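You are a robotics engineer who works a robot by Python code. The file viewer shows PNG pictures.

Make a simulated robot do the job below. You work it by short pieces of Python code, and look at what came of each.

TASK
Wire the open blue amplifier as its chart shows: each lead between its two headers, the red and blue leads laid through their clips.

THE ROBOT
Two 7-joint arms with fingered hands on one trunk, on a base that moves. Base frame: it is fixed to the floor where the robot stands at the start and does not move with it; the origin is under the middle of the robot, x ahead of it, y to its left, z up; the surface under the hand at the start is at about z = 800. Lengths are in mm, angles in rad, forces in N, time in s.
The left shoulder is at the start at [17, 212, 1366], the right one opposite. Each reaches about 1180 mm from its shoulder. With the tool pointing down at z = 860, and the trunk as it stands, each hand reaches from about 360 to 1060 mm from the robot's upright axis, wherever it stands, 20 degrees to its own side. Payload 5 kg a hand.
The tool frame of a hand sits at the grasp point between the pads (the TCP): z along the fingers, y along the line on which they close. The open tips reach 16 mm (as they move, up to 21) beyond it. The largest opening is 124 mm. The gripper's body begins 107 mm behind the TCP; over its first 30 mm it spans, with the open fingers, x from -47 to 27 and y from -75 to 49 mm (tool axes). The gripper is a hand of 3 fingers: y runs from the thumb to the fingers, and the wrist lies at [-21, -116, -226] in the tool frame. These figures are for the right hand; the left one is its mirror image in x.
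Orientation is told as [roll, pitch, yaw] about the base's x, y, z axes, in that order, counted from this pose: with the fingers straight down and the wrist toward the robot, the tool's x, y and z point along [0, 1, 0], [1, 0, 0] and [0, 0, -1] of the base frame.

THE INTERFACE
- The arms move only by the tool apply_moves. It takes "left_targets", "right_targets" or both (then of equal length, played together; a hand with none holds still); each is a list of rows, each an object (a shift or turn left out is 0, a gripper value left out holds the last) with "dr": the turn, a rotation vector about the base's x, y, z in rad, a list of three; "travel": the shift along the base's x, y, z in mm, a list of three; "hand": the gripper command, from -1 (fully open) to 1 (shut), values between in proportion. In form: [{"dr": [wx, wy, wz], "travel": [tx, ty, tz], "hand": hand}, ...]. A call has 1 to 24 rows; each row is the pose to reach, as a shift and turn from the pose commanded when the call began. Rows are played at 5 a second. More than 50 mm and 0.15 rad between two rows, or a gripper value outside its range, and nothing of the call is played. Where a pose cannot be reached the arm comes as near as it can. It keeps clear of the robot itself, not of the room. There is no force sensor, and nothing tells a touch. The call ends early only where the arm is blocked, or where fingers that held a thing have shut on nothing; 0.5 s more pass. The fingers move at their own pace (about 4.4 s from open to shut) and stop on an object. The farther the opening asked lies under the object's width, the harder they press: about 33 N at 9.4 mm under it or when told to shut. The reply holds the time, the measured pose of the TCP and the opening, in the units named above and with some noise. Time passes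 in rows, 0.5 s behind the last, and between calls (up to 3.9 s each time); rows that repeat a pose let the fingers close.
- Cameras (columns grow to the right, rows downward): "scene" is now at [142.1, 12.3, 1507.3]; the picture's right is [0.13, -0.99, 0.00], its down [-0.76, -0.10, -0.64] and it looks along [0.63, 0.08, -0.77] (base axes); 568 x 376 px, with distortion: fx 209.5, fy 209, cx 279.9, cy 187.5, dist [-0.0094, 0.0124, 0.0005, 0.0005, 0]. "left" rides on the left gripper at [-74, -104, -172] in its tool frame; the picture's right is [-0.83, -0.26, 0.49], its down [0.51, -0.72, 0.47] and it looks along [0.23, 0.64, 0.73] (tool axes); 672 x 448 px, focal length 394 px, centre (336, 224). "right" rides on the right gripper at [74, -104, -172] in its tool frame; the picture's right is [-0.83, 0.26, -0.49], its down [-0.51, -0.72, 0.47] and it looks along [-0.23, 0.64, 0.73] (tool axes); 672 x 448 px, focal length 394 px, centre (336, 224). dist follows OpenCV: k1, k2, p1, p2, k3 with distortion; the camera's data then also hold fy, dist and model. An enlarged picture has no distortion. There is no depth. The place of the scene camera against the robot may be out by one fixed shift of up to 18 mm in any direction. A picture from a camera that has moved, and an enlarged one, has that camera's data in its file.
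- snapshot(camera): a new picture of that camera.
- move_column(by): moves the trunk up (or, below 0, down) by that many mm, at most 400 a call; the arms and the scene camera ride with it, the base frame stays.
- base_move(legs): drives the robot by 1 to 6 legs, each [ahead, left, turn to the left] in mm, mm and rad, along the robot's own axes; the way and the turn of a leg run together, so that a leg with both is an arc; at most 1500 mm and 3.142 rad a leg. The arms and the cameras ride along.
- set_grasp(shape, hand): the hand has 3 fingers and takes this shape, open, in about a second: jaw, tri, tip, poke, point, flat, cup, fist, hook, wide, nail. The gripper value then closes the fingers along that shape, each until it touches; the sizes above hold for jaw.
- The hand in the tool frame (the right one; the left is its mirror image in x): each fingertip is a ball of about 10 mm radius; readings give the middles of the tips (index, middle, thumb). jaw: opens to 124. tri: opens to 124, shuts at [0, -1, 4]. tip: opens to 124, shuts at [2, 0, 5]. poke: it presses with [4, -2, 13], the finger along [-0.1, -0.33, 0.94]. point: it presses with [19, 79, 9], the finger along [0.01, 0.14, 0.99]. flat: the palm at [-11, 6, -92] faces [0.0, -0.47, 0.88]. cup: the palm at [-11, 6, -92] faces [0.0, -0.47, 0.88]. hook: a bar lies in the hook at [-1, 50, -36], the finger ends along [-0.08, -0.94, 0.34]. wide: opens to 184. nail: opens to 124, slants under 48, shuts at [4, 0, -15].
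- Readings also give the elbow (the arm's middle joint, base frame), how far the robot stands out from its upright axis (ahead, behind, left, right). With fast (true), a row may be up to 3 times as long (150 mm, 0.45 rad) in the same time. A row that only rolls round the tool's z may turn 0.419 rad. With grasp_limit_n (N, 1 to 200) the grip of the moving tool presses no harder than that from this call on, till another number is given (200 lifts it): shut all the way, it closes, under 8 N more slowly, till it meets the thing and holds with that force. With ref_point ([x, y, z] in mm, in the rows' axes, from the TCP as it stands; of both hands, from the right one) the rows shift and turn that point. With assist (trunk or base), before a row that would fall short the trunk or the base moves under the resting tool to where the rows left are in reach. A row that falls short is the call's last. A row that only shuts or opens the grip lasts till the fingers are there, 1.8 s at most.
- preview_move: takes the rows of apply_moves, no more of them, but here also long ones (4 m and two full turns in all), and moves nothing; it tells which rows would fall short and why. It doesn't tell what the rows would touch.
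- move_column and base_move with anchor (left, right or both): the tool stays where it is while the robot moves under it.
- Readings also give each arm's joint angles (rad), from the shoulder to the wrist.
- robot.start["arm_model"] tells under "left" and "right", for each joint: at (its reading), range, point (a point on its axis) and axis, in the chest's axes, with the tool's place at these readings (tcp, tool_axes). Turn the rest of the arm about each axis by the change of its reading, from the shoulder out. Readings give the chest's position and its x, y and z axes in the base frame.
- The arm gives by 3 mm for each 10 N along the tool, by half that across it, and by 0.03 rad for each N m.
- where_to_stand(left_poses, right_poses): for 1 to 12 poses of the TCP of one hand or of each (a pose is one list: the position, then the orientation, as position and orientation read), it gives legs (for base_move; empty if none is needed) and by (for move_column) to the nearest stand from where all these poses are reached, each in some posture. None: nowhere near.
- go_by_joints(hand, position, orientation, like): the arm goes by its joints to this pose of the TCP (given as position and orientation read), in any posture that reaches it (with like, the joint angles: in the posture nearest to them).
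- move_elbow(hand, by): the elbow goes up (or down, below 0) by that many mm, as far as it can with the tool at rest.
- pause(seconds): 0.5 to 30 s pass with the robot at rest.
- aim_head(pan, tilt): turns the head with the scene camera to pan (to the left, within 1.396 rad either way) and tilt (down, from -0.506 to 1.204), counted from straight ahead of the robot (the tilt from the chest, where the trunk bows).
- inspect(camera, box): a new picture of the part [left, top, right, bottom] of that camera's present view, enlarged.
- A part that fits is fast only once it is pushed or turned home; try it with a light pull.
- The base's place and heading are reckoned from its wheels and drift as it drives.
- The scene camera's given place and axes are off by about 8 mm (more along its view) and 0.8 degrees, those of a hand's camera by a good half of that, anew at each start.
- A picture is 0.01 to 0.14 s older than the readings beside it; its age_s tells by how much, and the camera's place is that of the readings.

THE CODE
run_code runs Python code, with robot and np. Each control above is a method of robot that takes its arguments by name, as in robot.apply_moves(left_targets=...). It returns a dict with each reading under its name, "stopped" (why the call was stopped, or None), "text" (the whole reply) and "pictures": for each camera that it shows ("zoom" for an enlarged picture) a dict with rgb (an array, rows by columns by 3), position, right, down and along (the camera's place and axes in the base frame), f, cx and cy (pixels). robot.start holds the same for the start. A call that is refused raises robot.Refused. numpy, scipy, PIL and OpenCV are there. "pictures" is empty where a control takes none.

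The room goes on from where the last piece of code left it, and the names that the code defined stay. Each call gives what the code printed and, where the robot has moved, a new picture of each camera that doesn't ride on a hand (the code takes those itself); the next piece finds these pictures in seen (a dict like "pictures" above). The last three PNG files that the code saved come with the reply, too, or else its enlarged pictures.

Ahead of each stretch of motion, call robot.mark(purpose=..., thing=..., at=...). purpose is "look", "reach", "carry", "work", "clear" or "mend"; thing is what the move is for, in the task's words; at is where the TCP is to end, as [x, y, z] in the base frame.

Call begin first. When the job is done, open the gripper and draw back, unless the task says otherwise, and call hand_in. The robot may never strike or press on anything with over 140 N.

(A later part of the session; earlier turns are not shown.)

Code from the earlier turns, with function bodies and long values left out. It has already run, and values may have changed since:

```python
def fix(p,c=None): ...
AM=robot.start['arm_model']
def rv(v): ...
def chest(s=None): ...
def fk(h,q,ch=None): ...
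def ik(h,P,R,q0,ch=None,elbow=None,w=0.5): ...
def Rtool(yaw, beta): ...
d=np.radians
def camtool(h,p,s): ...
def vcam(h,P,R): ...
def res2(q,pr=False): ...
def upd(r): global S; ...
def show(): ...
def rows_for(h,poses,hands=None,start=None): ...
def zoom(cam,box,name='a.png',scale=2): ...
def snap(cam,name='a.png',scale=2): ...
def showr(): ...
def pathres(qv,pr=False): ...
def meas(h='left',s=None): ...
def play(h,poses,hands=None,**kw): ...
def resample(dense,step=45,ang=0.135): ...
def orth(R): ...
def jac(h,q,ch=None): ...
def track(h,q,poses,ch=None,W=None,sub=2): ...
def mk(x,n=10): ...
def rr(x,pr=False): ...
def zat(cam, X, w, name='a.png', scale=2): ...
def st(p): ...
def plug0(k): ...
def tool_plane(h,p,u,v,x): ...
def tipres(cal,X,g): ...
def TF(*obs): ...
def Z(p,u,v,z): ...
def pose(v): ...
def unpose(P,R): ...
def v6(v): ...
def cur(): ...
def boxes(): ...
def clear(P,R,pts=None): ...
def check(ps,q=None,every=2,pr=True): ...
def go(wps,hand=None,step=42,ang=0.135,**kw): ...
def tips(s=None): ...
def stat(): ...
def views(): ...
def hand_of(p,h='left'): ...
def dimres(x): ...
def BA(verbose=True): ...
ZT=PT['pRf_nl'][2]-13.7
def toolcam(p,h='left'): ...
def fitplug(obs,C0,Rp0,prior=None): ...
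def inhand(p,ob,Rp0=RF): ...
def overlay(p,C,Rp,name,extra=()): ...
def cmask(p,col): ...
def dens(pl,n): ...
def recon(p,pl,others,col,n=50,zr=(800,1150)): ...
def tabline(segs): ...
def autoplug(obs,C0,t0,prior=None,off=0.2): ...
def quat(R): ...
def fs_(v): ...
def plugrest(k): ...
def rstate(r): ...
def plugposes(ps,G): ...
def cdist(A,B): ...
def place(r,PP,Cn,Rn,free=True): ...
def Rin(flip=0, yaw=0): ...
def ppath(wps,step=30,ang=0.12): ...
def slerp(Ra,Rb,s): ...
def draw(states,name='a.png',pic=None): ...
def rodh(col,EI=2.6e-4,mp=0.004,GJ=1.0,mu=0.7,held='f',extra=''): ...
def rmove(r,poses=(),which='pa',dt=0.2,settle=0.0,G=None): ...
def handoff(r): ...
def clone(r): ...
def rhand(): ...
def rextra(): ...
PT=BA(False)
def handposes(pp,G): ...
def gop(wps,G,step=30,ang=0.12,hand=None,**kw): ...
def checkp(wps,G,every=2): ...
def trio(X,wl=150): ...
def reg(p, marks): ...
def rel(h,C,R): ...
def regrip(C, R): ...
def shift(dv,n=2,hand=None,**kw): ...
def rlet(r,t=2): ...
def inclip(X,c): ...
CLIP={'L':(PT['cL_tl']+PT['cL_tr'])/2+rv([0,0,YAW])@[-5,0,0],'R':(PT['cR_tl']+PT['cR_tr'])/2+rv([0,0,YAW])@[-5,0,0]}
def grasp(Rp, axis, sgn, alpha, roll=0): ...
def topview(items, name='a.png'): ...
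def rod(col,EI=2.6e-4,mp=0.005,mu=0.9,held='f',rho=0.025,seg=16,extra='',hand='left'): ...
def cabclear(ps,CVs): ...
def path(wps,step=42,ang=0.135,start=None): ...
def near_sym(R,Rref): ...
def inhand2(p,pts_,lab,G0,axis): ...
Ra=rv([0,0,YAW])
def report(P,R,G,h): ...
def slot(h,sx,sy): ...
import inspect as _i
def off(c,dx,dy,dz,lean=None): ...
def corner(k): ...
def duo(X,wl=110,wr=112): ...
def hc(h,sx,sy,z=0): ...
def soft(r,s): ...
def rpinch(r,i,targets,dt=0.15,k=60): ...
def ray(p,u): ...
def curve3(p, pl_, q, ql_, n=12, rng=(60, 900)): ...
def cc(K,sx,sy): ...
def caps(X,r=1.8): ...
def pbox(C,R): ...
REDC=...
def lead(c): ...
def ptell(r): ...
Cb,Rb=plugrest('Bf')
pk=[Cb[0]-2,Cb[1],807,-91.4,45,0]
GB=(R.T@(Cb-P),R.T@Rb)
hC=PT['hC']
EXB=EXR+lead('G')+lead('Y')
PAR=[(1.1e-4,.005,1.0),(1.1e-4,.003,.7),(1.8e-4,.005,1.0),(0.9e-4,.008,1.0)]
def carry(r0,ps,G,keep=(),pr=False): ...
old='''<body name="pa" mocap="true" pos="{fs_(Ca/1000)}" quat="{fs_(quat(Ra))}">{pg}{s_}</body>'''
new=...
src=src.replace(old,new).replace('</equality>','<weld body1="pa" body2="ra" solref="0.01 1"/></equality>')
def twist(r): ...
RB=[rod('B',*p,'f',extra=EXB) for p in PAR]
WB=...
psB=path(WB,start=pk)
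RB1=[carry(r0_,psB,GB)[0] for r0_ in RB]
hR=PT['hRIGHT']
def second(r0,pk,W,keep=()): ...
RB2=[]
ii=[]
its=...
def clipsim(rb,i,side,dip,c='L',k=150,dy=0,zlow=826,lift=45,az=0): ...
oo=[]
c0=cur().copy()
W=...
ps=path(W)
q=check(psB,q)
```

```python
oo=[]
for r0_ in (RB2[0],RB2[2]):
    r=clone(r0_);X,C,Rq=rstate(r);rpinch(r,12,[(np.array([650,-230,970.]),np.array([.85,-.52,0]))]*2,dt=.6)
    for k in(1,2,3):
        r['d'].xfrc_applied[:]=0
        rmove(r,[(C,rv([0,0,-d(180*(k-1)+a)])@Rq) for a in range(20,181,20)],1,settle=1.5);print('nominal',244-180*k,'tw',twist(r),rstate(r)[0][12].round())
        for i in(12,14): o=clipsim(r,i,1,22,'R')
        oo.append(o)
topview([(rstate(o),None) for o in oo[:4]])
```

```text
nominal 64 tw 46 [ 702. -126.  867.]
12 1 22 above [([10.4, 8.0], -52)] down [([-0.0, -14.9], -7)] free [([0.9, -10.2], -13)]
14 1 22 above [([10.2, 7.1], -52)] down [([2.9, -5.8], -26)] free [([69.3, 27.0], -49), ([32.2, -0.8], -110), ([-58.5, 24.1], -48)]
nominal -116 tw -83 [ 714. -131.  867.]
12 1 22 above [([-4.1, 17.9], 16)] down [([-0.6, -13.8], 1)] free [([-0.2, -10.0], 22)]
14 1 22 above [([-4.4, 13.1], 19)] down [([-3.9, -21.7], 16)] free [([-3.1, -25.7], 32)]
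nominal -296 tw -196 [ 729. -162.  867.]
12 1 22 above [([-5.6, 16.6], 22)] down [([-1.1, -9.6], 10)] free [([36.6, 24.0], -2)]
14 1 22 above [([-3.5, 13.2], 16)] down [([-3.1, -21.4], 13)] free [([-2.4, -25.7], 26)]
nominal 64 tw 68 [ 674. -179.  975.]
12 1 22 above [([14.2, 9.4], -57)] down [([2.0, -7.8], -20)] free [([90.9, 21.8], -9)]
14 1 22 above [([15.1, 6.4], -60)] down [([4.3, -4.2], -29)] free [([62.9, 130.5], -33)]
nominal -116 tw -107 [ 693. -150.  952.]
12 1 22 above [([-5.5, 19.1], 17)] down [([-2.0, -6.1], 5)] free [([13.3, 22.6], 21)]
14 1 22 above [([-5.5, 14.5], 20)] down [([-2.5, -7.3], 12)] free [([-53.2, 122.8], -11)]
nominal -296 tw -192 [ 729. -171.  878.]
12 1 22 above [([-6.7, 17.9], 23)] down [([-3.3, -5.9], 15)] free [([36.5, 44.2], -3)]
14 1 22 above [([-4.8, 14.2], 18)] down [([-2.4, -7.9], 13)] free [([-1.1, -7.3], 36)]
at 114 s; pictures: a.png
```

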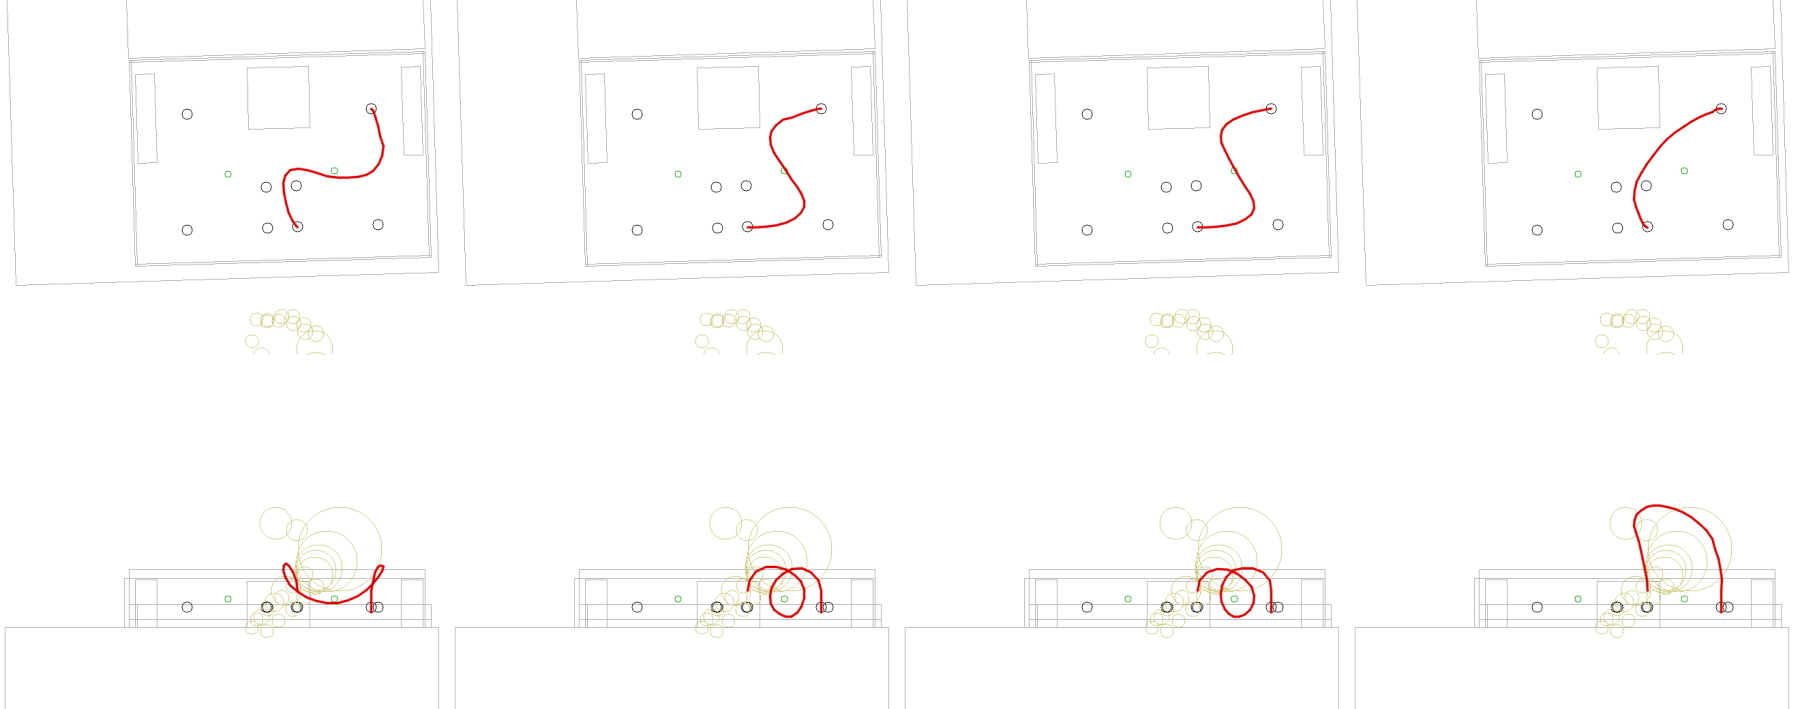

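```python
def clipsim2(rb,i,via,c='R',k=150,dy=0,zlow=824,dip=25,az=0,back=20):
    r=clone(rb);r['d'].xfrc_applied[:]=0;X=rstate(r)[0];u0=X[i+1]-X[i-1];u0/=np.linalg.norm(u0)
    T=CLIP[c]+Ra@[back,0,0];V=np.array([[*X[i],np.degrees(np.arctan2(u0[1],u0[0])),np.degrees(np.arcsin(u0[2]))]]+via+[[T[0],T[1],862,az,dip]],float)
    U=lambda v:np.array([np.cos(d(v[3]))*np.cos(d(v[4])),np.sin(d(v[3]))*np.cos(d(v[4])),np.sin(d(v[4]))])
    tg=[(v[:3],U(v)) for v in dens(V,12)[1:]];u1=tg[-1][1]
    rpinch(r,i,tg+tg[-1:]*3,k=k);a=inclip(rstate(r)[0],c)
    tg=[(np.r_[T[:2],z],u1) for z in np.linspace(855,zlow,5)]+[(np.r_[T[:2],zlow]+[0,dy,0],u1)]*3
    rpinch(r,i,tg,k=k);b=inclip(rstate(r)[0],c)
    rlet(r,2);e=inclip(rstate(r)[0],c)
    print(i,az,'above',[x[:2] for x in a],'down',[x[:2] for x in b],'free',[x[:2] for x in e])
    return r
oo=[]
r64=clone(RB2[0]);X,C,Rq=rstate(r64);rmove(r64,[(C,rv([0,0,-d(a)])@Rq) for a in range(20,181,20)],1,settle=1)
for r in (RB2[0],r64):
    for i in(12,14):
        for az in (10,30): oo.append(clipsim2(r,i,[[660,-180,930,0,0],[640,-280,880,50,10]],az=az,dy=-3))
topview([(rstate(o),None) for o in oo[1::2]])
```

```text
12 10 above [([2.6, 14.4], -26)] down [([1.9, -25.0], -38)] free [([1.0, -21.1], -47)]
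12 30 above [([-9.1, 13.9], 16)] down [([1.4, -5.7], -41)] free [([-77.1, 6.8], -47)]
14 10 above [([-2.3, 17.2], 7)] down [([-0.5, -12.7], -29)] free [([-1.0, -12.6], -36)]
14 30 above [([-12.5, 15.2], 33)] down [([3.6, -3.6], -52)] free [([-31.1, 11.1], -55)]
12 10 above [([-2.8, 16.9], 5)] down [([-1.6, -22.3], -20)] free [([4.8, -23.7], -19)]
12 30 above [([-8.8, 16.3], 18)] down [([-0.6, -0.5], -35)] free [([8.7, 3.8], -23)]
14 10 above [([-6.3, 14.8], 23)] down [([-6.6, -21.9], 12)] free [([-5.0, -24.8], 26)]
14 30 above [([-13.5, 13.7], 34)] down [([-0.6, 3.3], -39)] free [([120.4, 15.9], -9)]
at 114 s; pictures: a.png
```

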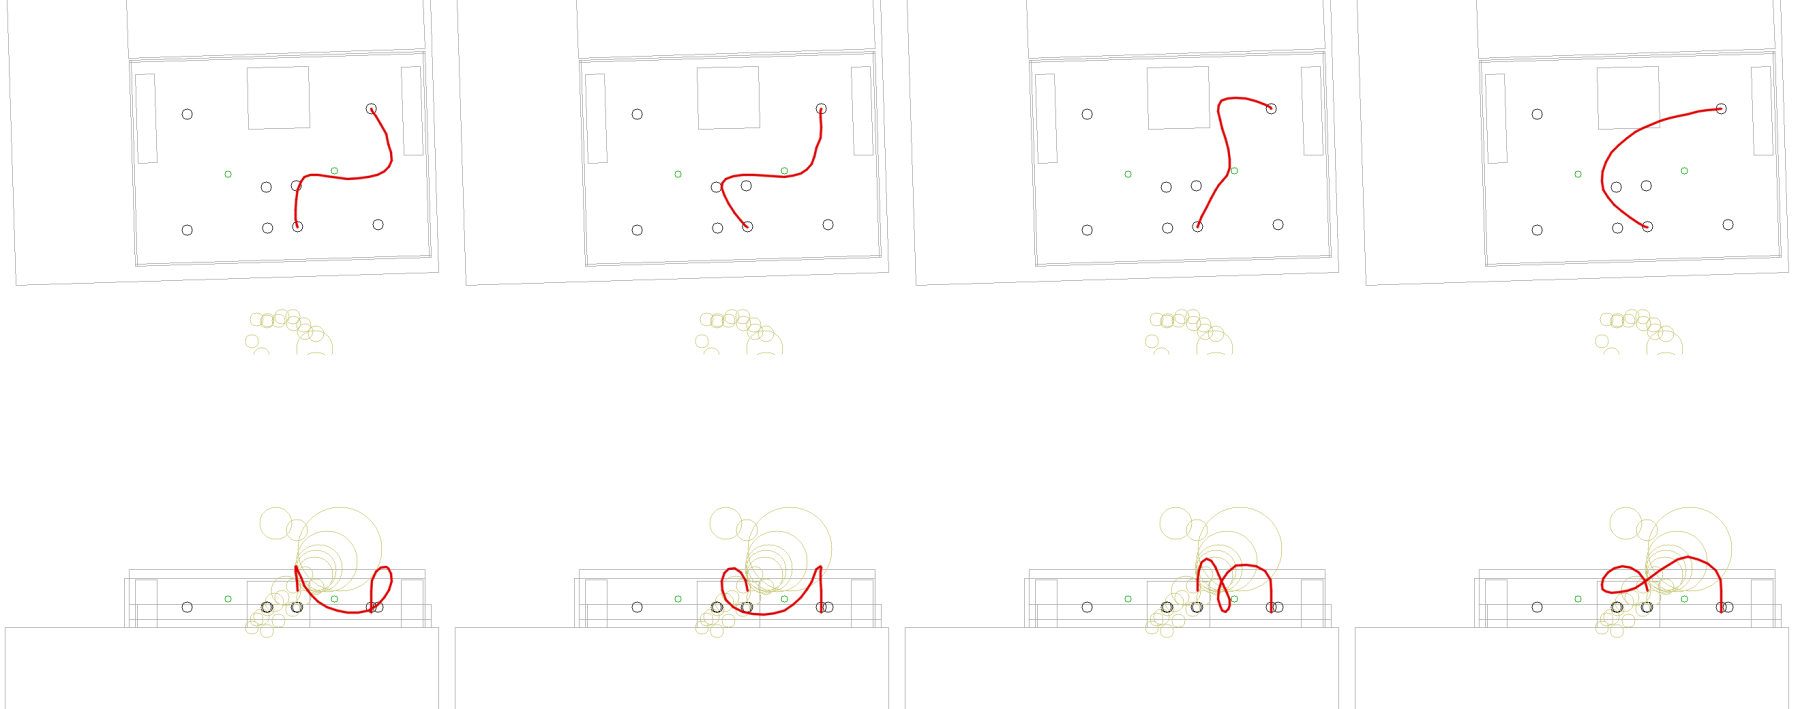

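```python
RB3=[];ii=[]
for r in RB1[:3]:
    X,C,Rq=rstate(r);hd=np.degrees(np.arctan2(Rq[1,0],Rq[0,0]))
    pk2=[*(C-2*Rq[:,0]),hd-90,45,0]
    W2=[[C[0],C[1]-15,860,hd-90,38,0],[500,20,1000,0,15,0],[470,-170,1040,0,-15,0],[580,-300,1010,0,-40,0],[720,-295,920,1.7,-45,0],[hR[0],hR[1],870,1.7,-45,0],[hR[0],hR[1],841.5,1.7,-45,0]]
    r2,its=second(r,pk2,W2,(10,15));RB3.append(r2);ii.append(its);print(ptell(r2),rstate(r2)[0][3::3].round().tolist())
topview(ii[0])
oo=[]
for r in RB3:
    for i in(12,14): oo.append(clipsim2(r,i,[[650,-250,900,0,10]],az=-10,dy=-3))
topview([(rstate(o),None) for o in oo[1::2]],'b.png')
```

```text
free plug [ 741. -285.  839.] head -88 pitch -90 roll -90 tw 121 [[582.0, -200.0, 886.0], [604.0, -241.0, 879.0], [621.0, -280.0, 861.0], [635.0, -324.0, 852.0], [666.0, -354.0, 867.0], [703.0, -353.0, 894.0], [730.0, -318.0, 899.0], [740.0, -286.0, 869.0]]
free plug [ 741. -285.  839.] head -88 pitch -90 roll -90 tw 121 [[582.0, -200.0, 886.0], [604.0, -241.0, 879.0], [621.0, -280.0, 859.0], [634.0, -324.0, 850.0], [665.0, -354.0, 866.0], [701.0, -352.0, 893.0], [729.0, -319.0, 899.0], [740.0, -286.0, 869.0]]
free plug [ 741. -285.  839.] head -88 pitch -90 roll -90 tw 178 [[575.0, -196.0, 893.0], [592.0, -238.0, 906.0], [609.0, -281.0, 905.0], [626.0, -325.0, 907.0], [665.0, -348.0, 917.0], [709.0, -339.0, 926.0], [735.0, -308.0, 909.0], [741.0, -285.0, 869.0]]
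12 -10 above [([16.2, 5.0], -60)] down [([3.9, -2.8], -19)] free [([26.0, 14.9], -46)]
14 -10 above [([17.8, 1.9], -61)] down [([29.7, -22.0], -71)] free [([78.7, 3.3], -48)]
12 -10 above [([16.2, 5.0], -60)] down [([1.1, -9.6], -10)] free [([18.7, 13.0], -53)]
14 -10 above [([17.8, 1.9], -61)] down [([30.5, -21.9], -71)] free [([86.6, -9.3], -63)]
12 -10 above [([25.8, 4.4], -70)] down [([24.9, -23.1], -66)] free [([65.7, 27.3], -22)]
14 -10 above [([26.7, -0.6], -70)] down [([26.8, -22.4], -67)] free [([125.8, 59.3], -1)]
at 114 s; pictures: a.png, b.png
```

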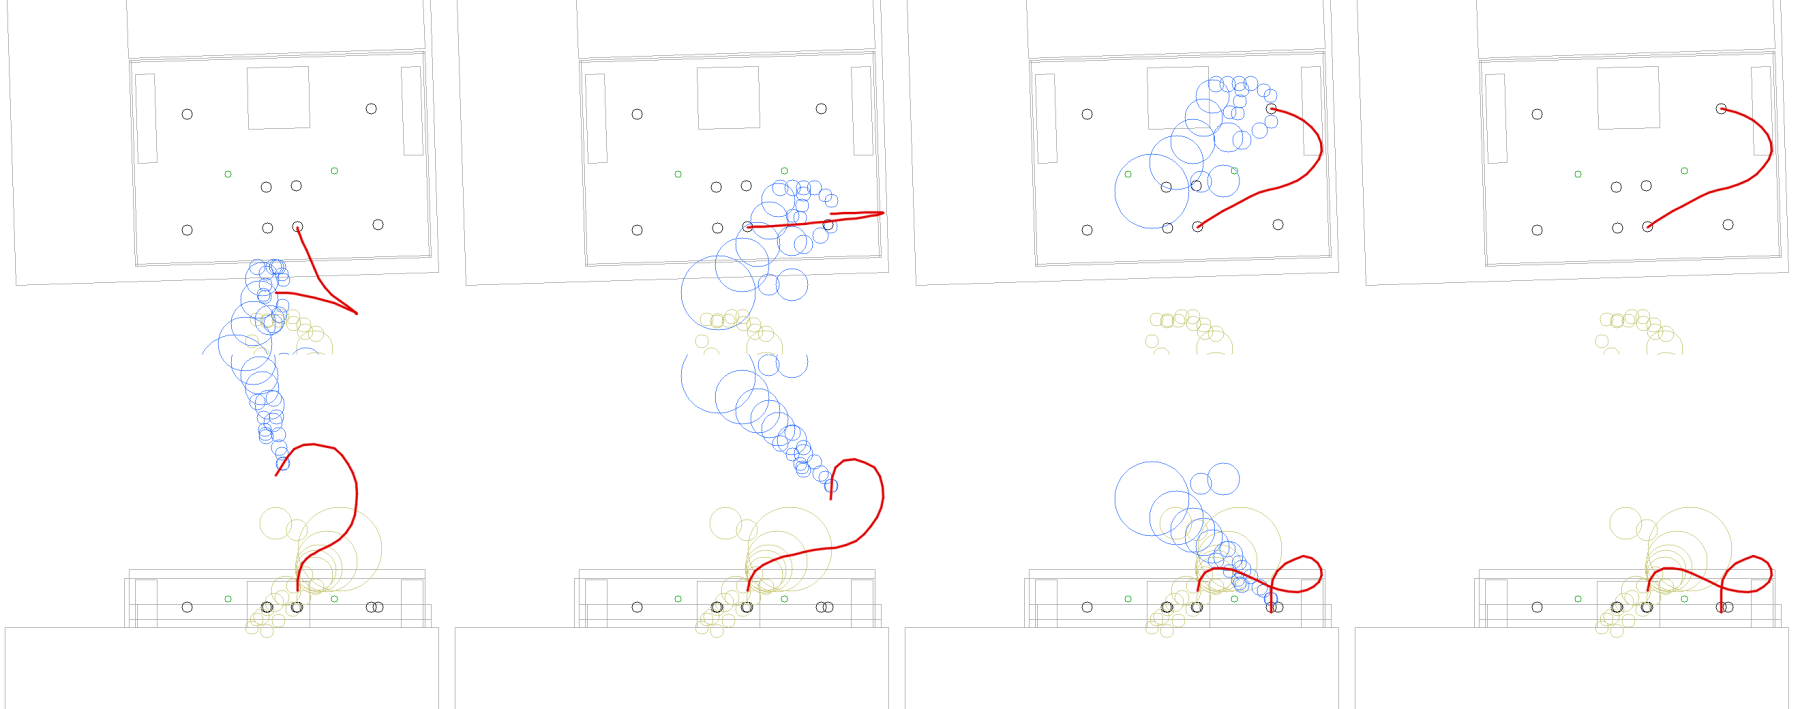

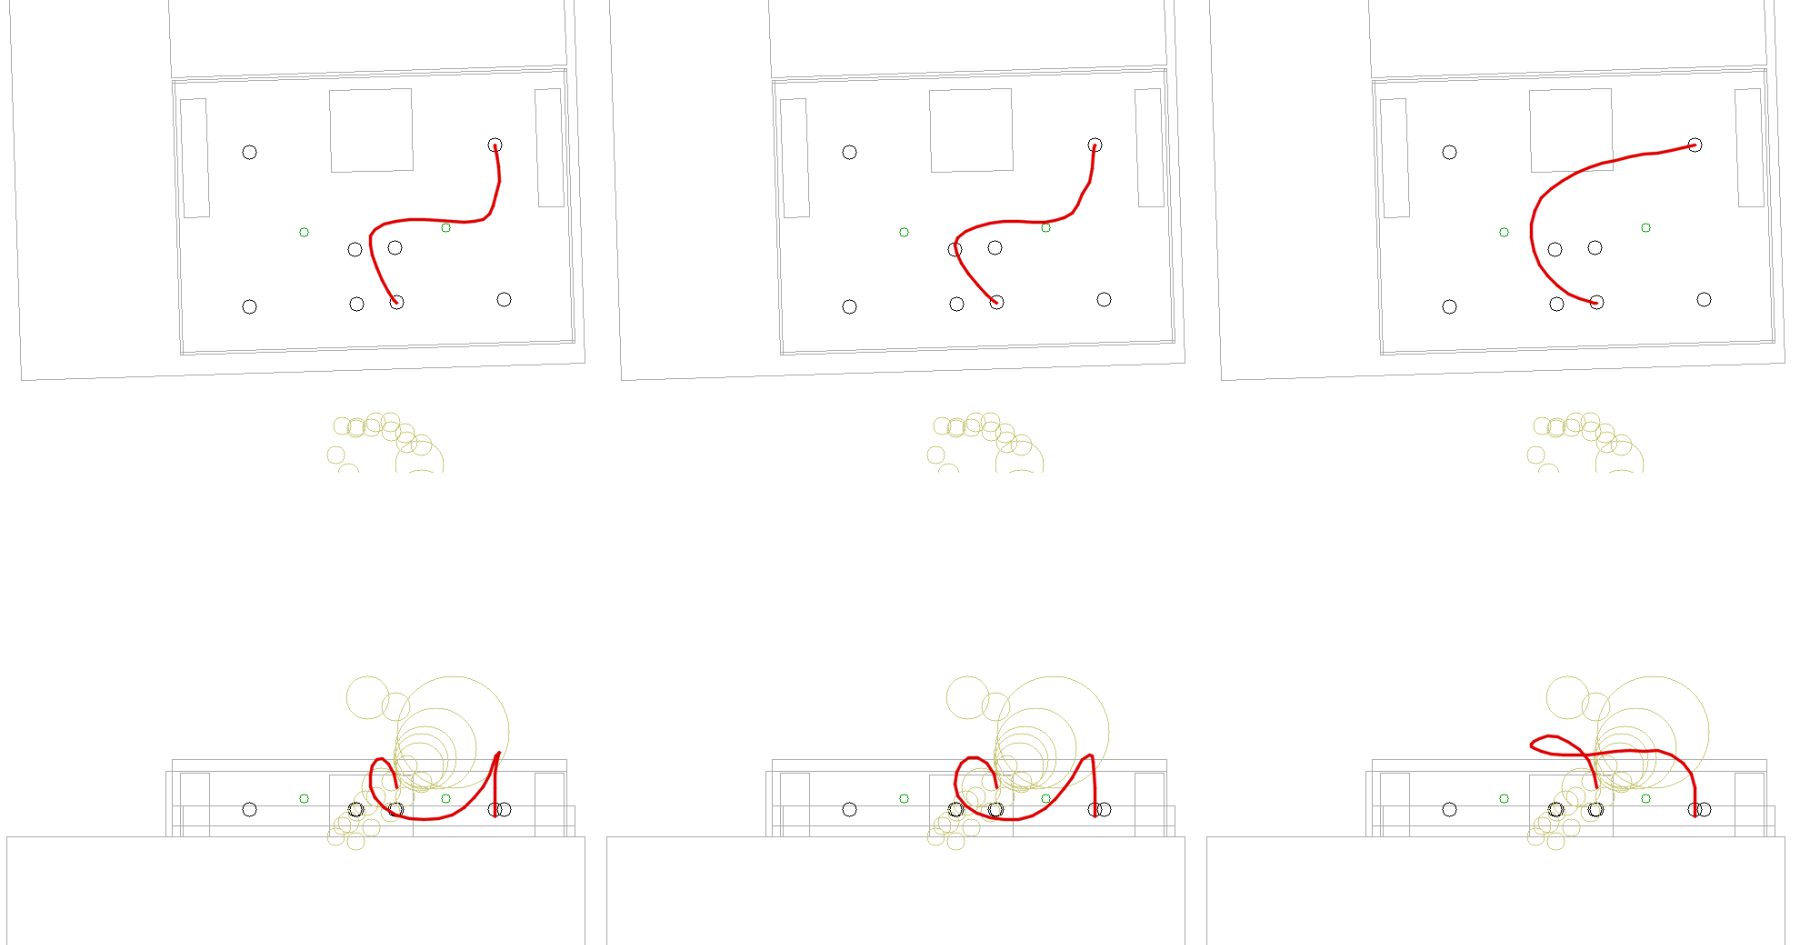

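```python
def nearD(r):
    X=dens(rstate(r)[0],300);dd=np.linalg.norm((X-PT['hD'])[:,:2],axis=1);return (X[dd.argmin()]-PT['hD']).round()
oo={}
for j in(0,2):
    for i in(9,10,11):
        for az in (10,25):
            o=oo[j,i,az]=clipsim2(RB2[j],i,[[620,-180,930,0,0],[650,-240,880,20,10]],az=az,dy=-3,zlow=822,back=18);print('    ',j,nearD(o))
topview([(rstate(oo[0,i,az]),None) for i,az in[(9,10),(10,10),(10,25),(11,25)]])
```

```text
9 10 above [([2.6, 15.9], -23)] down [([1.9, -21.7], -28)] free [([1.9, -15.6], -49)]
     0 [-16. -23.  36.]
9 25 above [([-1.6, 15.8], -14)] down [([-2.1, -21.9], -21)] free [([1.5, -16.1], -46)]
     0 [-14. -20.  37.]
10 10 above [([3.4, 14.5], -32)] down [([0.9, -24.6], -32)] free [([0.3, -22.7], -49)]
     0 [-10. -13.  31.]
10 25 above [([-2.9, 15.1], -10)] down [([-3.3, -24.6], -24)] free [([-0.2, -22.0], -47)]
     0 [ -9. -10.  27.]
11 10 above [([4.4, 11.2], -38)] down [([0.7, -25.5], -31)] free [([0.1, -22.0], -52)]
     0 [-5. -5. 24.]
11 25 above [([-3.8, 15.1], -5)] down [([-3.2, -25.4], -22)] free [([0.1, -20.3], -51)]
     0 [-4. -4. 20.]
9 10 above [([6.1, 16.2], -30)] down [([0.9, -10.8], -15)] free [([19.6, 22.8], -49)]
     2 [ -8. -19.  57.]
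9 25 above [([0.7, 15.6], -19)] down [([1.2, -21.6], -25)] free [([1.5, -16.3], -50)]
     2 [-16. -24.  36.]
10 10 above [([7.9, 13.4], -44)] down [([0.1, -14.9], -7)] free [([20.1, 18.7], -47)]
     2 [ -9. -19.  55.]
10 25 above [([0.2, 14.4], -22)] down [([-0.6, -24.9], -28)] free [([1.0, -19.9], -51)]
     2 [-10. -15.  34.]
11 10 above [([8.4, 8.4], -49)] down [([-0.1, -15.5], -9)] free [([21.8, 20.0], -47)]
     2 [ -7. -18.  55.]
11 25 above [([-0.1, 13.7], -21)] down [([-0.5, -25.6], -28)] free [([0.2, -21.6], -52)]
     2 [-5. -5. 26.]
at 114 s; pictures: a.png
```

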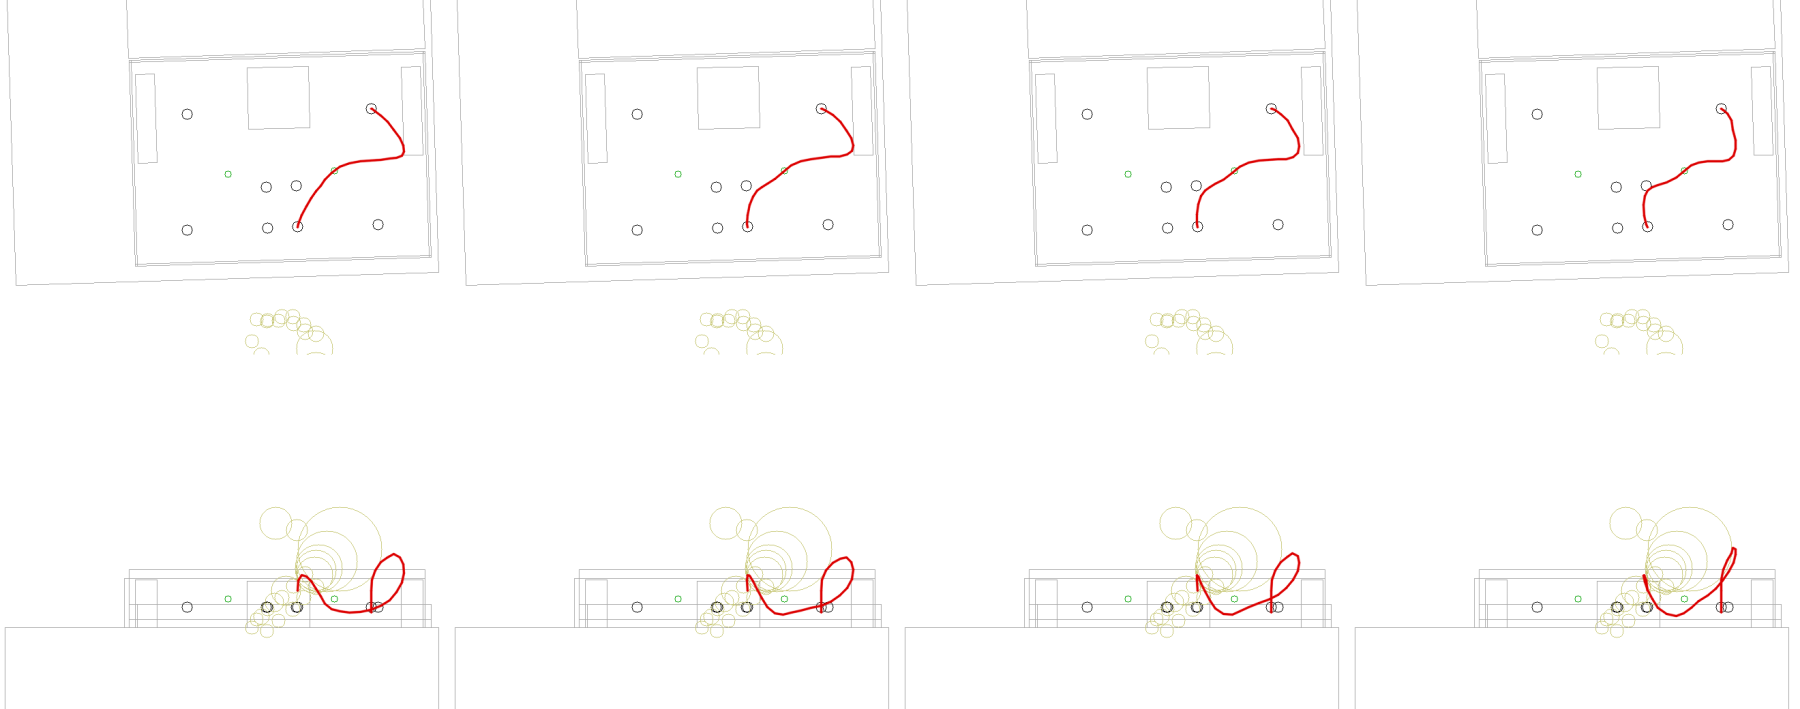

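```python
print(np.array(AM['left']['range']).T)
for lean in(38,):
    pk=[Cb[0]-2,Cb[1],807,-91.4,lean,0];P,R=pose(pk);GB=(R.T@(Cb-P),R.T@Rb);li=lean-90
    W=[off(c0,-1,3,20),[668,-60,905,-56,4,0],[760,70,945,-72,20,0],[895,165,880,-90,lean-2,0],[pk[0]-22,pk[1],pk[2]+28,-91.4,lean,0]]
    WB=[[935,170,850,-91,lean-3,0],[870,120,955,-85,10,0],[745,-30,1000,-70,-22,0],[610,-145,950,-62,li+5,0],[hC[0],hC[1],880,-88.3,li,0],[hC[0],hC[1],841.5,-88.3,li,0]]
    ps=path(W);q=check(ps,every=4);q=check(path([pk],start=W[-1]),q);psB=path(WB,start=pk);q=check(psB,q);print(cabclear(psB,[REDC]))
RB1=[carry(r0_,psB,GB)[0] for r0_ in RB]
for r in RB1: print(ptell(r))
```

```text
[[-1.15 -0.4  -2.57  0.03 -2.86 -2.01 -3.  ]
 [ 2.97  2.57  2.57  2.51  2.86  2.01  3.  ]]
3 [707   3 936 -65  12   0] [ 1.41  0.53 -1.61  1.91  0.81 -0.91  0.37] [ 528  523 1223] err 0.0 [(58, 'sinkL', 5), (99, 'wallB', 0)]
7 [816 121 930 -81  28   0] [ 1.51  0.69 -1.74  1.78  0.95 -0.56 -0.21] [ 500  590 1270] err 0.0 [(42, 'chart', 0), (46, 'wallB', 0)]
11 [932 171 835 -91  38   0] [ 1.47  0.59 -1.87  1.34  1.79 -0.2  -1.32] [ 521  548 1243] err 0.0 [(26, 'table', 0), (48, 'riser', 2)]
0 [954 171 807 -91  38   0] [ 1.36  0.54 -1.73  1.21  1.89 -0.28 -1.53] [ 516  528 1199] err 0.0 [(-2, 'table', 0), (48, 'riser', 2)]
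1 [919 165 881 -90  30   0] [ 1.57  0.59 -1.9   1.39  1.82 -0.34 -1.19] [ 529  551 1283] err 0.0 [(48, 'chart', 13), (58, 'riser', 1)]
3 [886 135 940 -87  16   0] [ 1.69  0.56 -1.91  1.42  1.94 -0.55 -0.99] [ 543  538 1329] err 0.0 [(21, 'chart', 2), (71, 'riser', 0)]
5 [842  90 972 -82   2   0] [ 1.74  0.51 -1.91  1.42  2.06 -0.69 -0.79] [ 557  514 1349] err 0.0 [(26, 'chart', 0), (84, 'wallB', 0)]
7 [793  26 993 -75 -11   0] [ 1.76  0.44 -1.91  1.45  2.15 -0.72 -0.56] [ 569  485 1358] err 0.0 [(73, 'chart', 12), (100, 'wallB', 0)]
9 [ 739  -36 1000  -69  -23    0] [ 1.73  0.39 -1.9   1.48  2.24 -0.69 -0.39] [ 577  463 1349] err 0.0 [(114, 'chart', 12), (123, 'wallB', 0)]
11 [678 -91 985 -65 -36   0] [ 1.66  0.36 -1.89  1.53  2.33 -0.62 -0.28] [ 579  449 1314] err 0.0 [(111, 'trafo', 0), (138, 'chart', 18)]
13 [ 618 -139  956  -62  -46    0] [ 1.54  0.33 -1.87  1.55  2.39 -0.54 -0.24] [ 575  433 1262] err 0.0 [(105, 'trafo', 12), (134, 'floor', 5)]
15 [ 583 -165  924  -74  -50    0] [ 1.43  0.22 -1.8   1.39  2.44 -0.78 -0.41] [ 570  381 1209] err 0.0 [(96, 'trafo', 12), (98, 'wallF', 5)]
17 [ 567 -177  883  -88  -52    0] [ 1.35  0.06 -1.78  1.13  2.46 -1.07 -0.6 ] [ 562  305 1175] err 0.0 [(59, 'wallF', 5), (61, 'floor', 5)]
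18 [ 567 -177  842  -88  -52    0] [ 1.3   0.03 -1.79  1.03  2.46 -1.09 -0.67] [ 551  289 1152] err 0.0 [(19, 'floor', 5), (30, 'trafo', 16)]
[(181, 4), (181, 4), (185, 3), (180, 2), (168, 0), (145, 0), (125, 0), (112, 0), (102, 5), (100, 5), (107, 5), (116, 5), (88, 5), (64, 5), (43, 5), (34, 5), (26, 5), (15, 6), (8, 6)]
free plug [543. 185. 807.] head 110 pitch -0 roll 2 tw 77
free plug [567. 181. 808.] head 94 pitch -0 roll 90 tw 20
free plug [553. 182. 810.] head 83 pitch -8 roll 90 tw -7
free plug [541. 184. 806.] head 117 pitch -0 roll 0 tw 70
at 114 s; pictures: none, as the robot has not moved
```

```python
robot.mark(purpose='reach',thing='blue lead plug',at=list(pose(pk)[0]))
r=play('left',ps,[None]*3+[0.55]*(len(ps)-3));stat()
views()
pl=zat('left',Cb,170,'a.png');psn=zoom('scene',[245,160,365,240],'b.png');pr=zoom('right',[140,50,380,210],'c.png')
```

```text
t 117.1 None cmd [932.19 170.56 835.   -91.4   38.    -0.  ] meas [931.38 169.85 836.64 -91.55  37.93   0.07] w 28.4 tips [[-1.7, 24.0, 5.0], [13.3, -3.3, -57.2], [-0.4, -25.6, 2.4]] q [1.435, 0.595, -1.803, 1.339, 1.719, -0.248, -1.293] elb [514.7, 549.2, 1231.0]
at 117 s; pictures: scene, a.png, b.png, c.png
```

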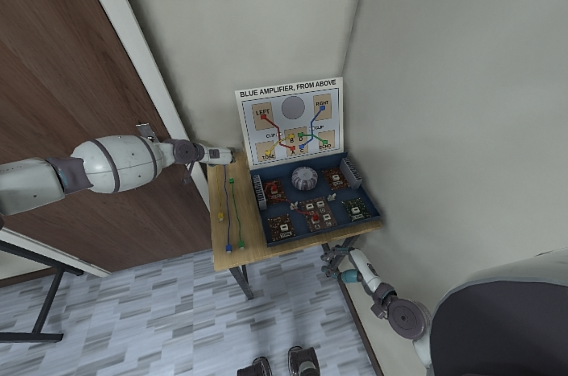

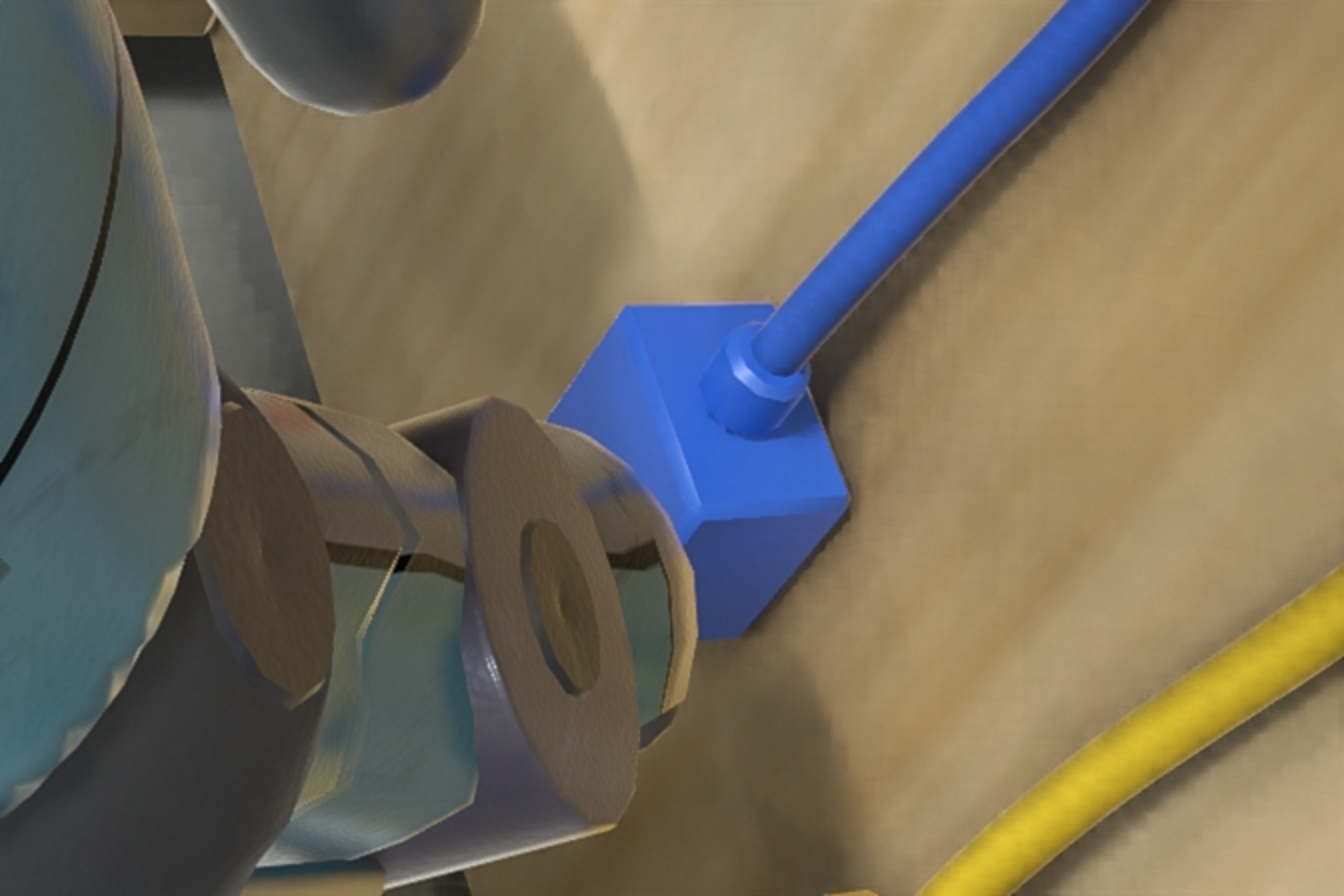

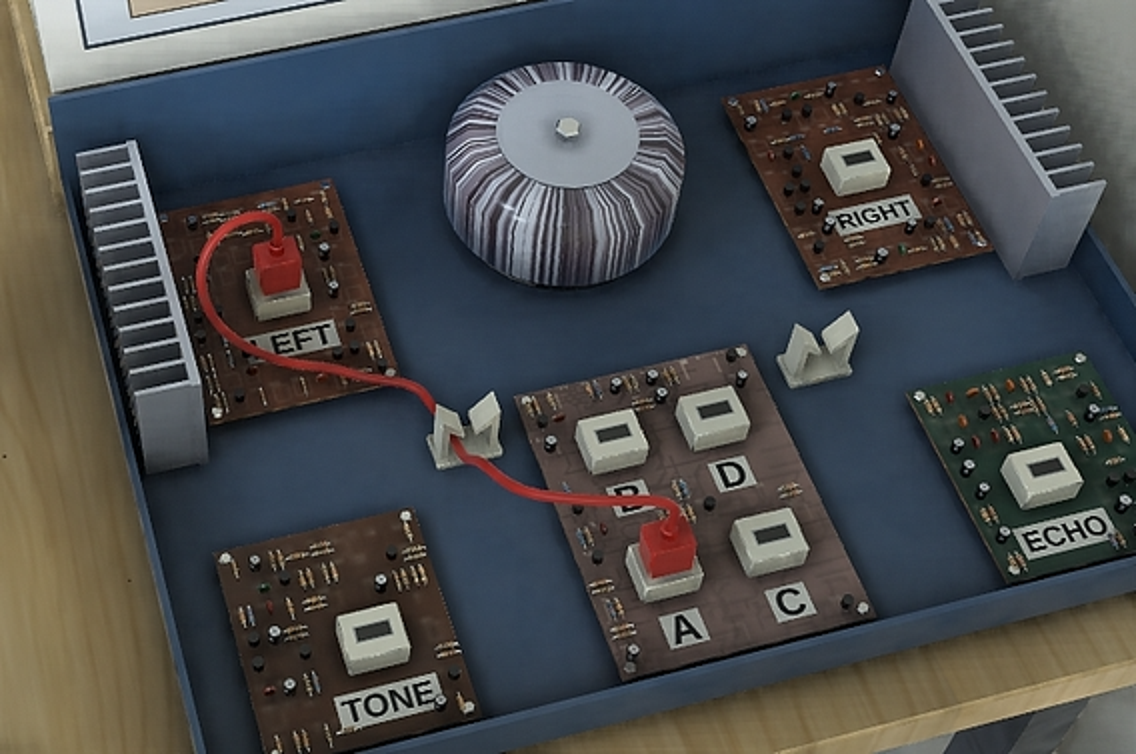

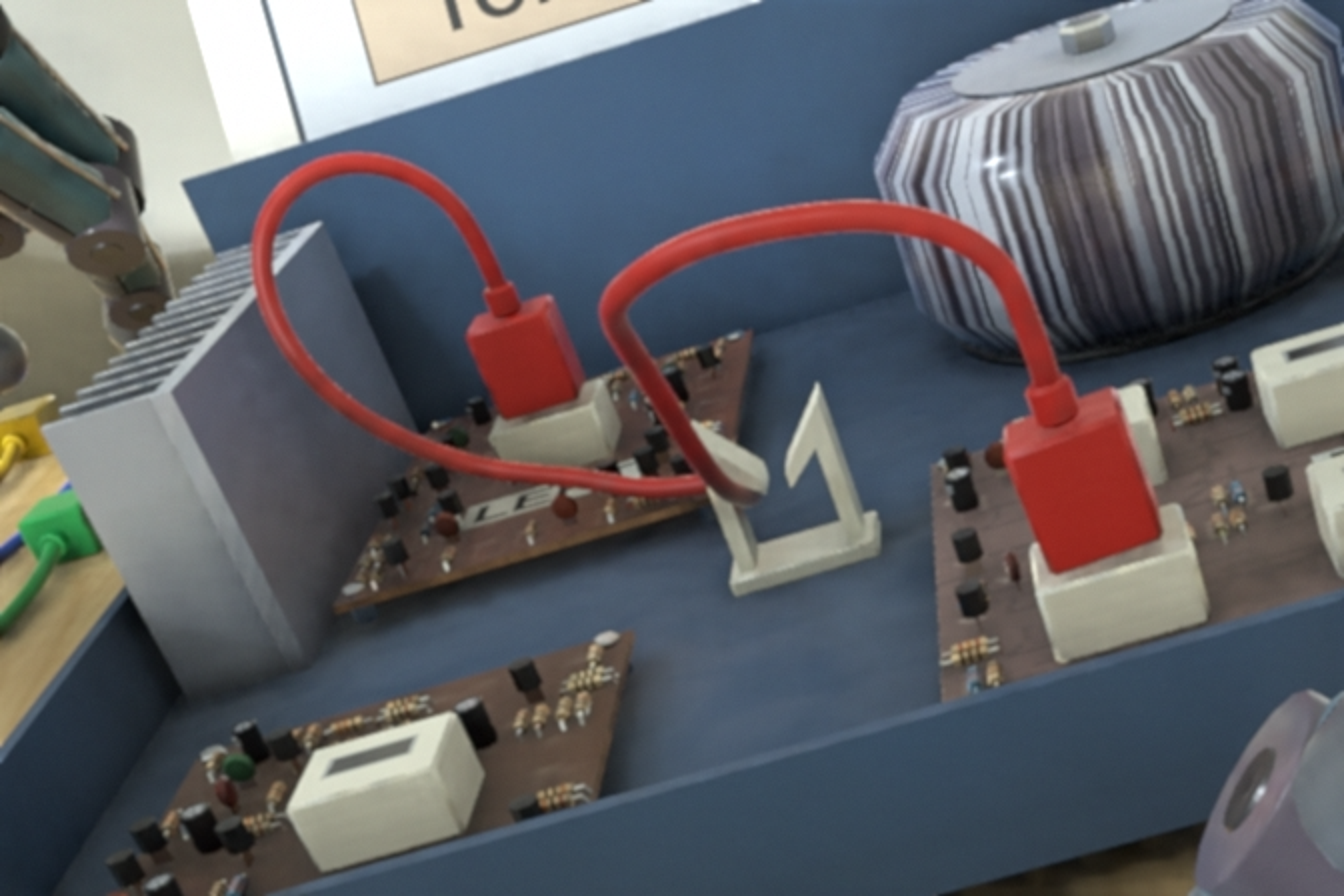

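```python
qs=reg(psn,[('hB',(615,434)),('hTONE',(375,632))]);qr=reg(pr,[('hTONE',(369,756))])
a=curve3(qs,[(672,508),(640,501),(590,500),(545,497),(510,485),(485,466),(462,454)],qr,[(1030,320),(1000,262),(950,230),(870,215),(780,223),(700,244),(640,275),(613,305),(625,345),(660,400),(700,460),(735,492)],10)
b=curve3(qs,[(428,402),(412,386),(370,378),(320,369),(260,353),(220,328),(203,285),(208,248),(230,224),(260,216),(276,226)],qr,[(700,485),(640,488),(560,477),(470,464),(400,437),(330,392),(285,340),(263,270),(268,215),(300,180),(350,163),(410,175),(460,212),(490,265)],12)
print(a.round(),b.round())
ql=fix(pl)
Cq,Rq=fitplug([(ql,{'--+':(628,305),'---':(772,305),'-+-':(848,502),'-++':(692,520),'++-':(741,637)})],Cb,Rb,lambda C,R:[(C[2]-ZT-7)/.5,R[2,0]/.03,R[2,1]/.01])
print(Cq,Cb,np.degrees(np.arctan2(Rq[1,0],Rq[0,0])));overlay(ql,Cq,Rq,'a.png')
```

```text
scene reg [-0.06 -0.28  0.06  0.77 -0.19 -0.01] res [-0.08 -0.05 -0.   -0.28]
right reg [ 0.06  0.61  0.08 -0.74  0.11 -0.23] res [0.03 0.3 ]
[[ 569. -130.  865.    0.]
 [ 563. -116.  884.    1.]
 [ 565. -107.  886.    1.]
 [ 566.  -98.  887.    1.]
 [ 569.  -90.  887.    1.]
 [ 573.  -82.  885.    1.]
 [ 579.  -74.  882.    1.]
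 [ 589.  -69.  876.    1.]
 [ 602.  -66.  867.    0.]
 [ 625.  -65.  840.    4.]] [[618. -47. 893.  16.]
 [635. -42. 883.   0.]
 [682. -39. 822.   0.]
 [684. -25. 827.   0.]
 [648.  -3. 891.   0.]
 [690.   3. 841.   0.]
 [690.  16. 858.   3.]
 [701.  22. 864.   0.]
 [756.  15. 816.   0.]
 [717.  15. 888.   1.]
 [723.   2. 889.   0.]
 [735. -14. 866.   0.]]
fit rms mm 0.19 max 0.44
[956.64 174.08 806.32] [956.19 170.56 806.37] -1.383227761553411
at 117 s; pictures: a.png
```

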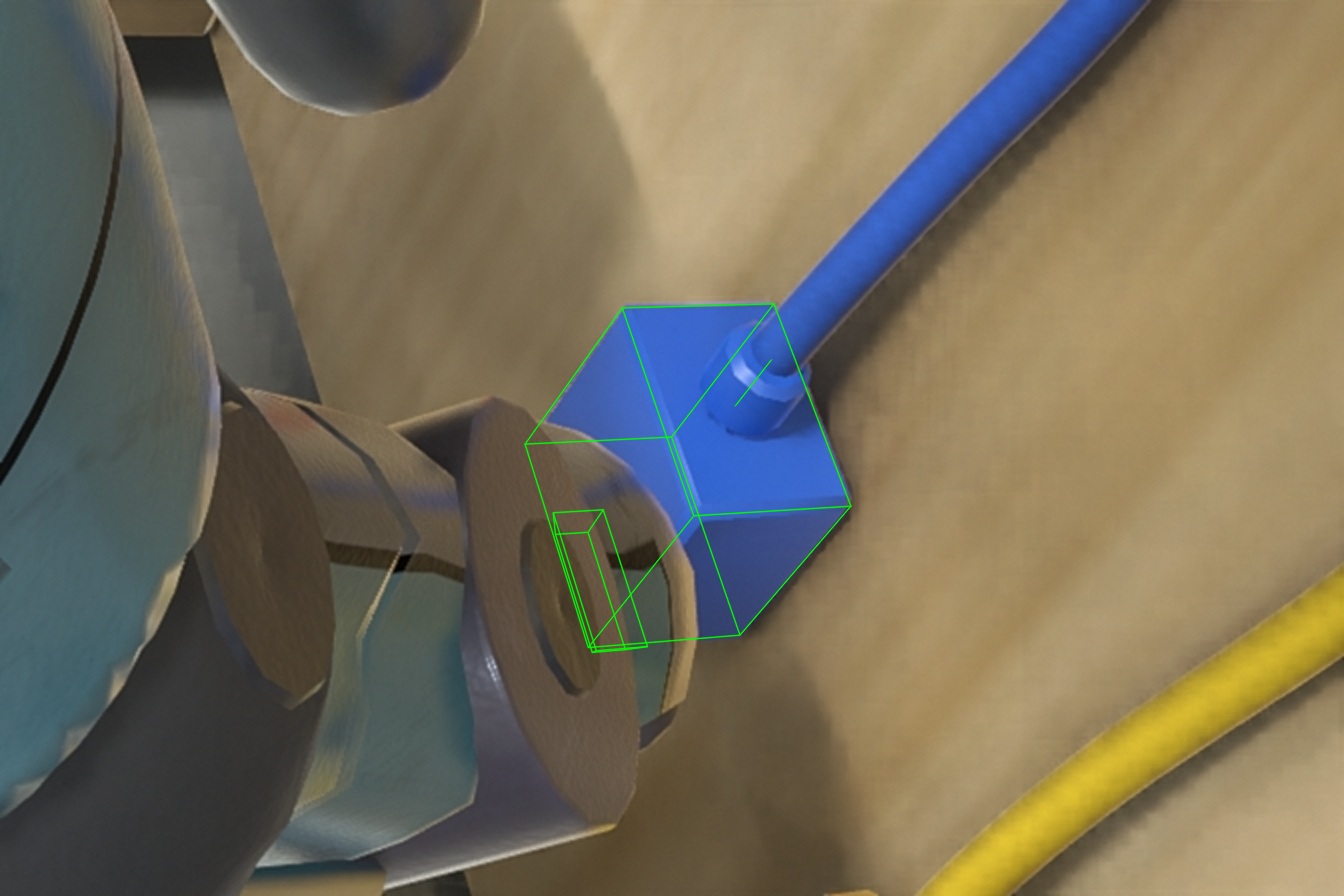

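```python
REDC=np.array([(566,-133,850),(566,-130,868),(564,-116,884),(566,-98,887),(573,-82,885),(589,-69,876),(602,-66,867),(620,-67,843),(638,-69,828),(655,-62,824),(682,-39,822),(684,-25,827),(690,3,841),(701,22,864),(717,15,888),(723,2,889),(732,-13,868),(732,-14,850)],float)
pk=[955,174.3,807,-91.4,38,0]
ps=path([[948,174.3,820,-91.4,38,0],pk],step=14)
r=play('left',ps,[0.62]*len(ps));stat()
pl=zat('left',Cq,170,'a.png')
```

```text
t 118.2 None cmd [955.  174.3 807.  -91.4  38.    0. ] meas [953.48 175.24 812.44 -91.46  38.04  -0.07] w 24.7 tips [[-2.3, 18.9, 4.8], [13.3, -3.3, -57.2], [0.1, -22.6, 4.0]] q [1.328, 0.552, -1.658, 1.206, 1.833, -0.319, -1.518] elb [508.7, 533.3, 1188.7]
at 118 s; pictures: scene, a.png
```

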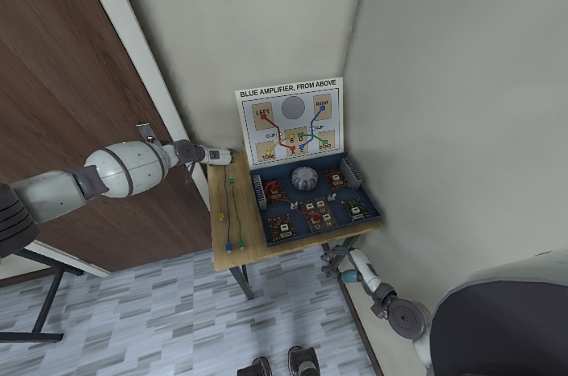

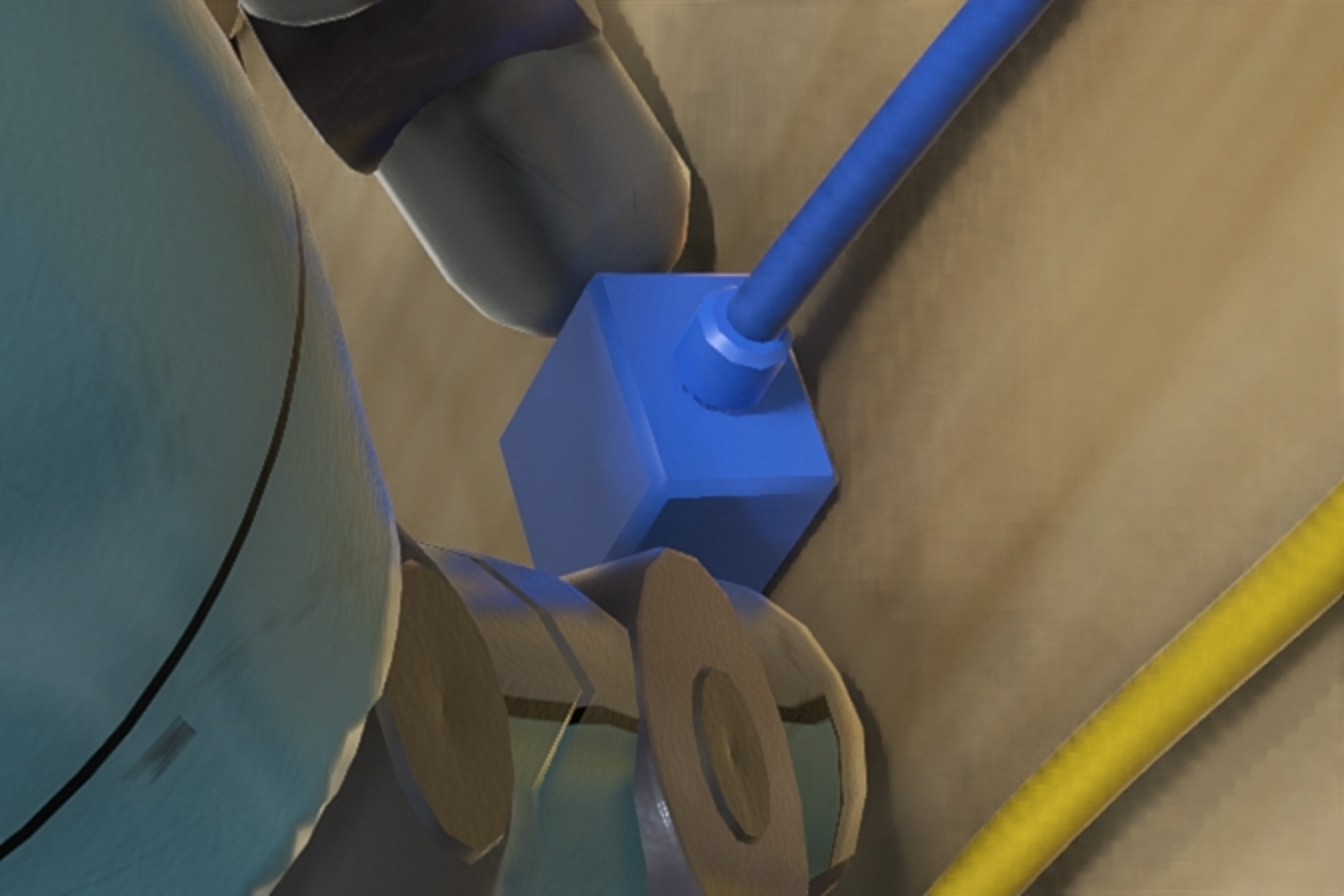

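```python
ql=fix(pl)
for zz in(7,10):
    Cq,Rq=fitplug([(ql,{'--+':(599,274),'-+-':(836,483),'-++':(661,488),'+-+':(501,441),'boot':(738,325)})],Cb,Rb,lambda C,R:[(C[2]-ZT-zz)/.5,R[2,0]/.03,R[2,1]/.01])
    print(Cq,'tips in plug',(tips()[[0,2]]-Cq)@Rq)
```

```text
fit rms mm 0.23 max 0.6
[959.22 175.52 806.01] tips in plug [[ -7.05 -19.14   5.46]
 [ -4.7   22.33   7.33]]
fit rms mm 0.33 max 0.76
[954.98 178.5  808.56] tips in plug [[ -2.79 -22.11   3.  ]
 [ -0.51  19.36   4.76]]
at 118 s; pictures: none, as the robot has not moved
```

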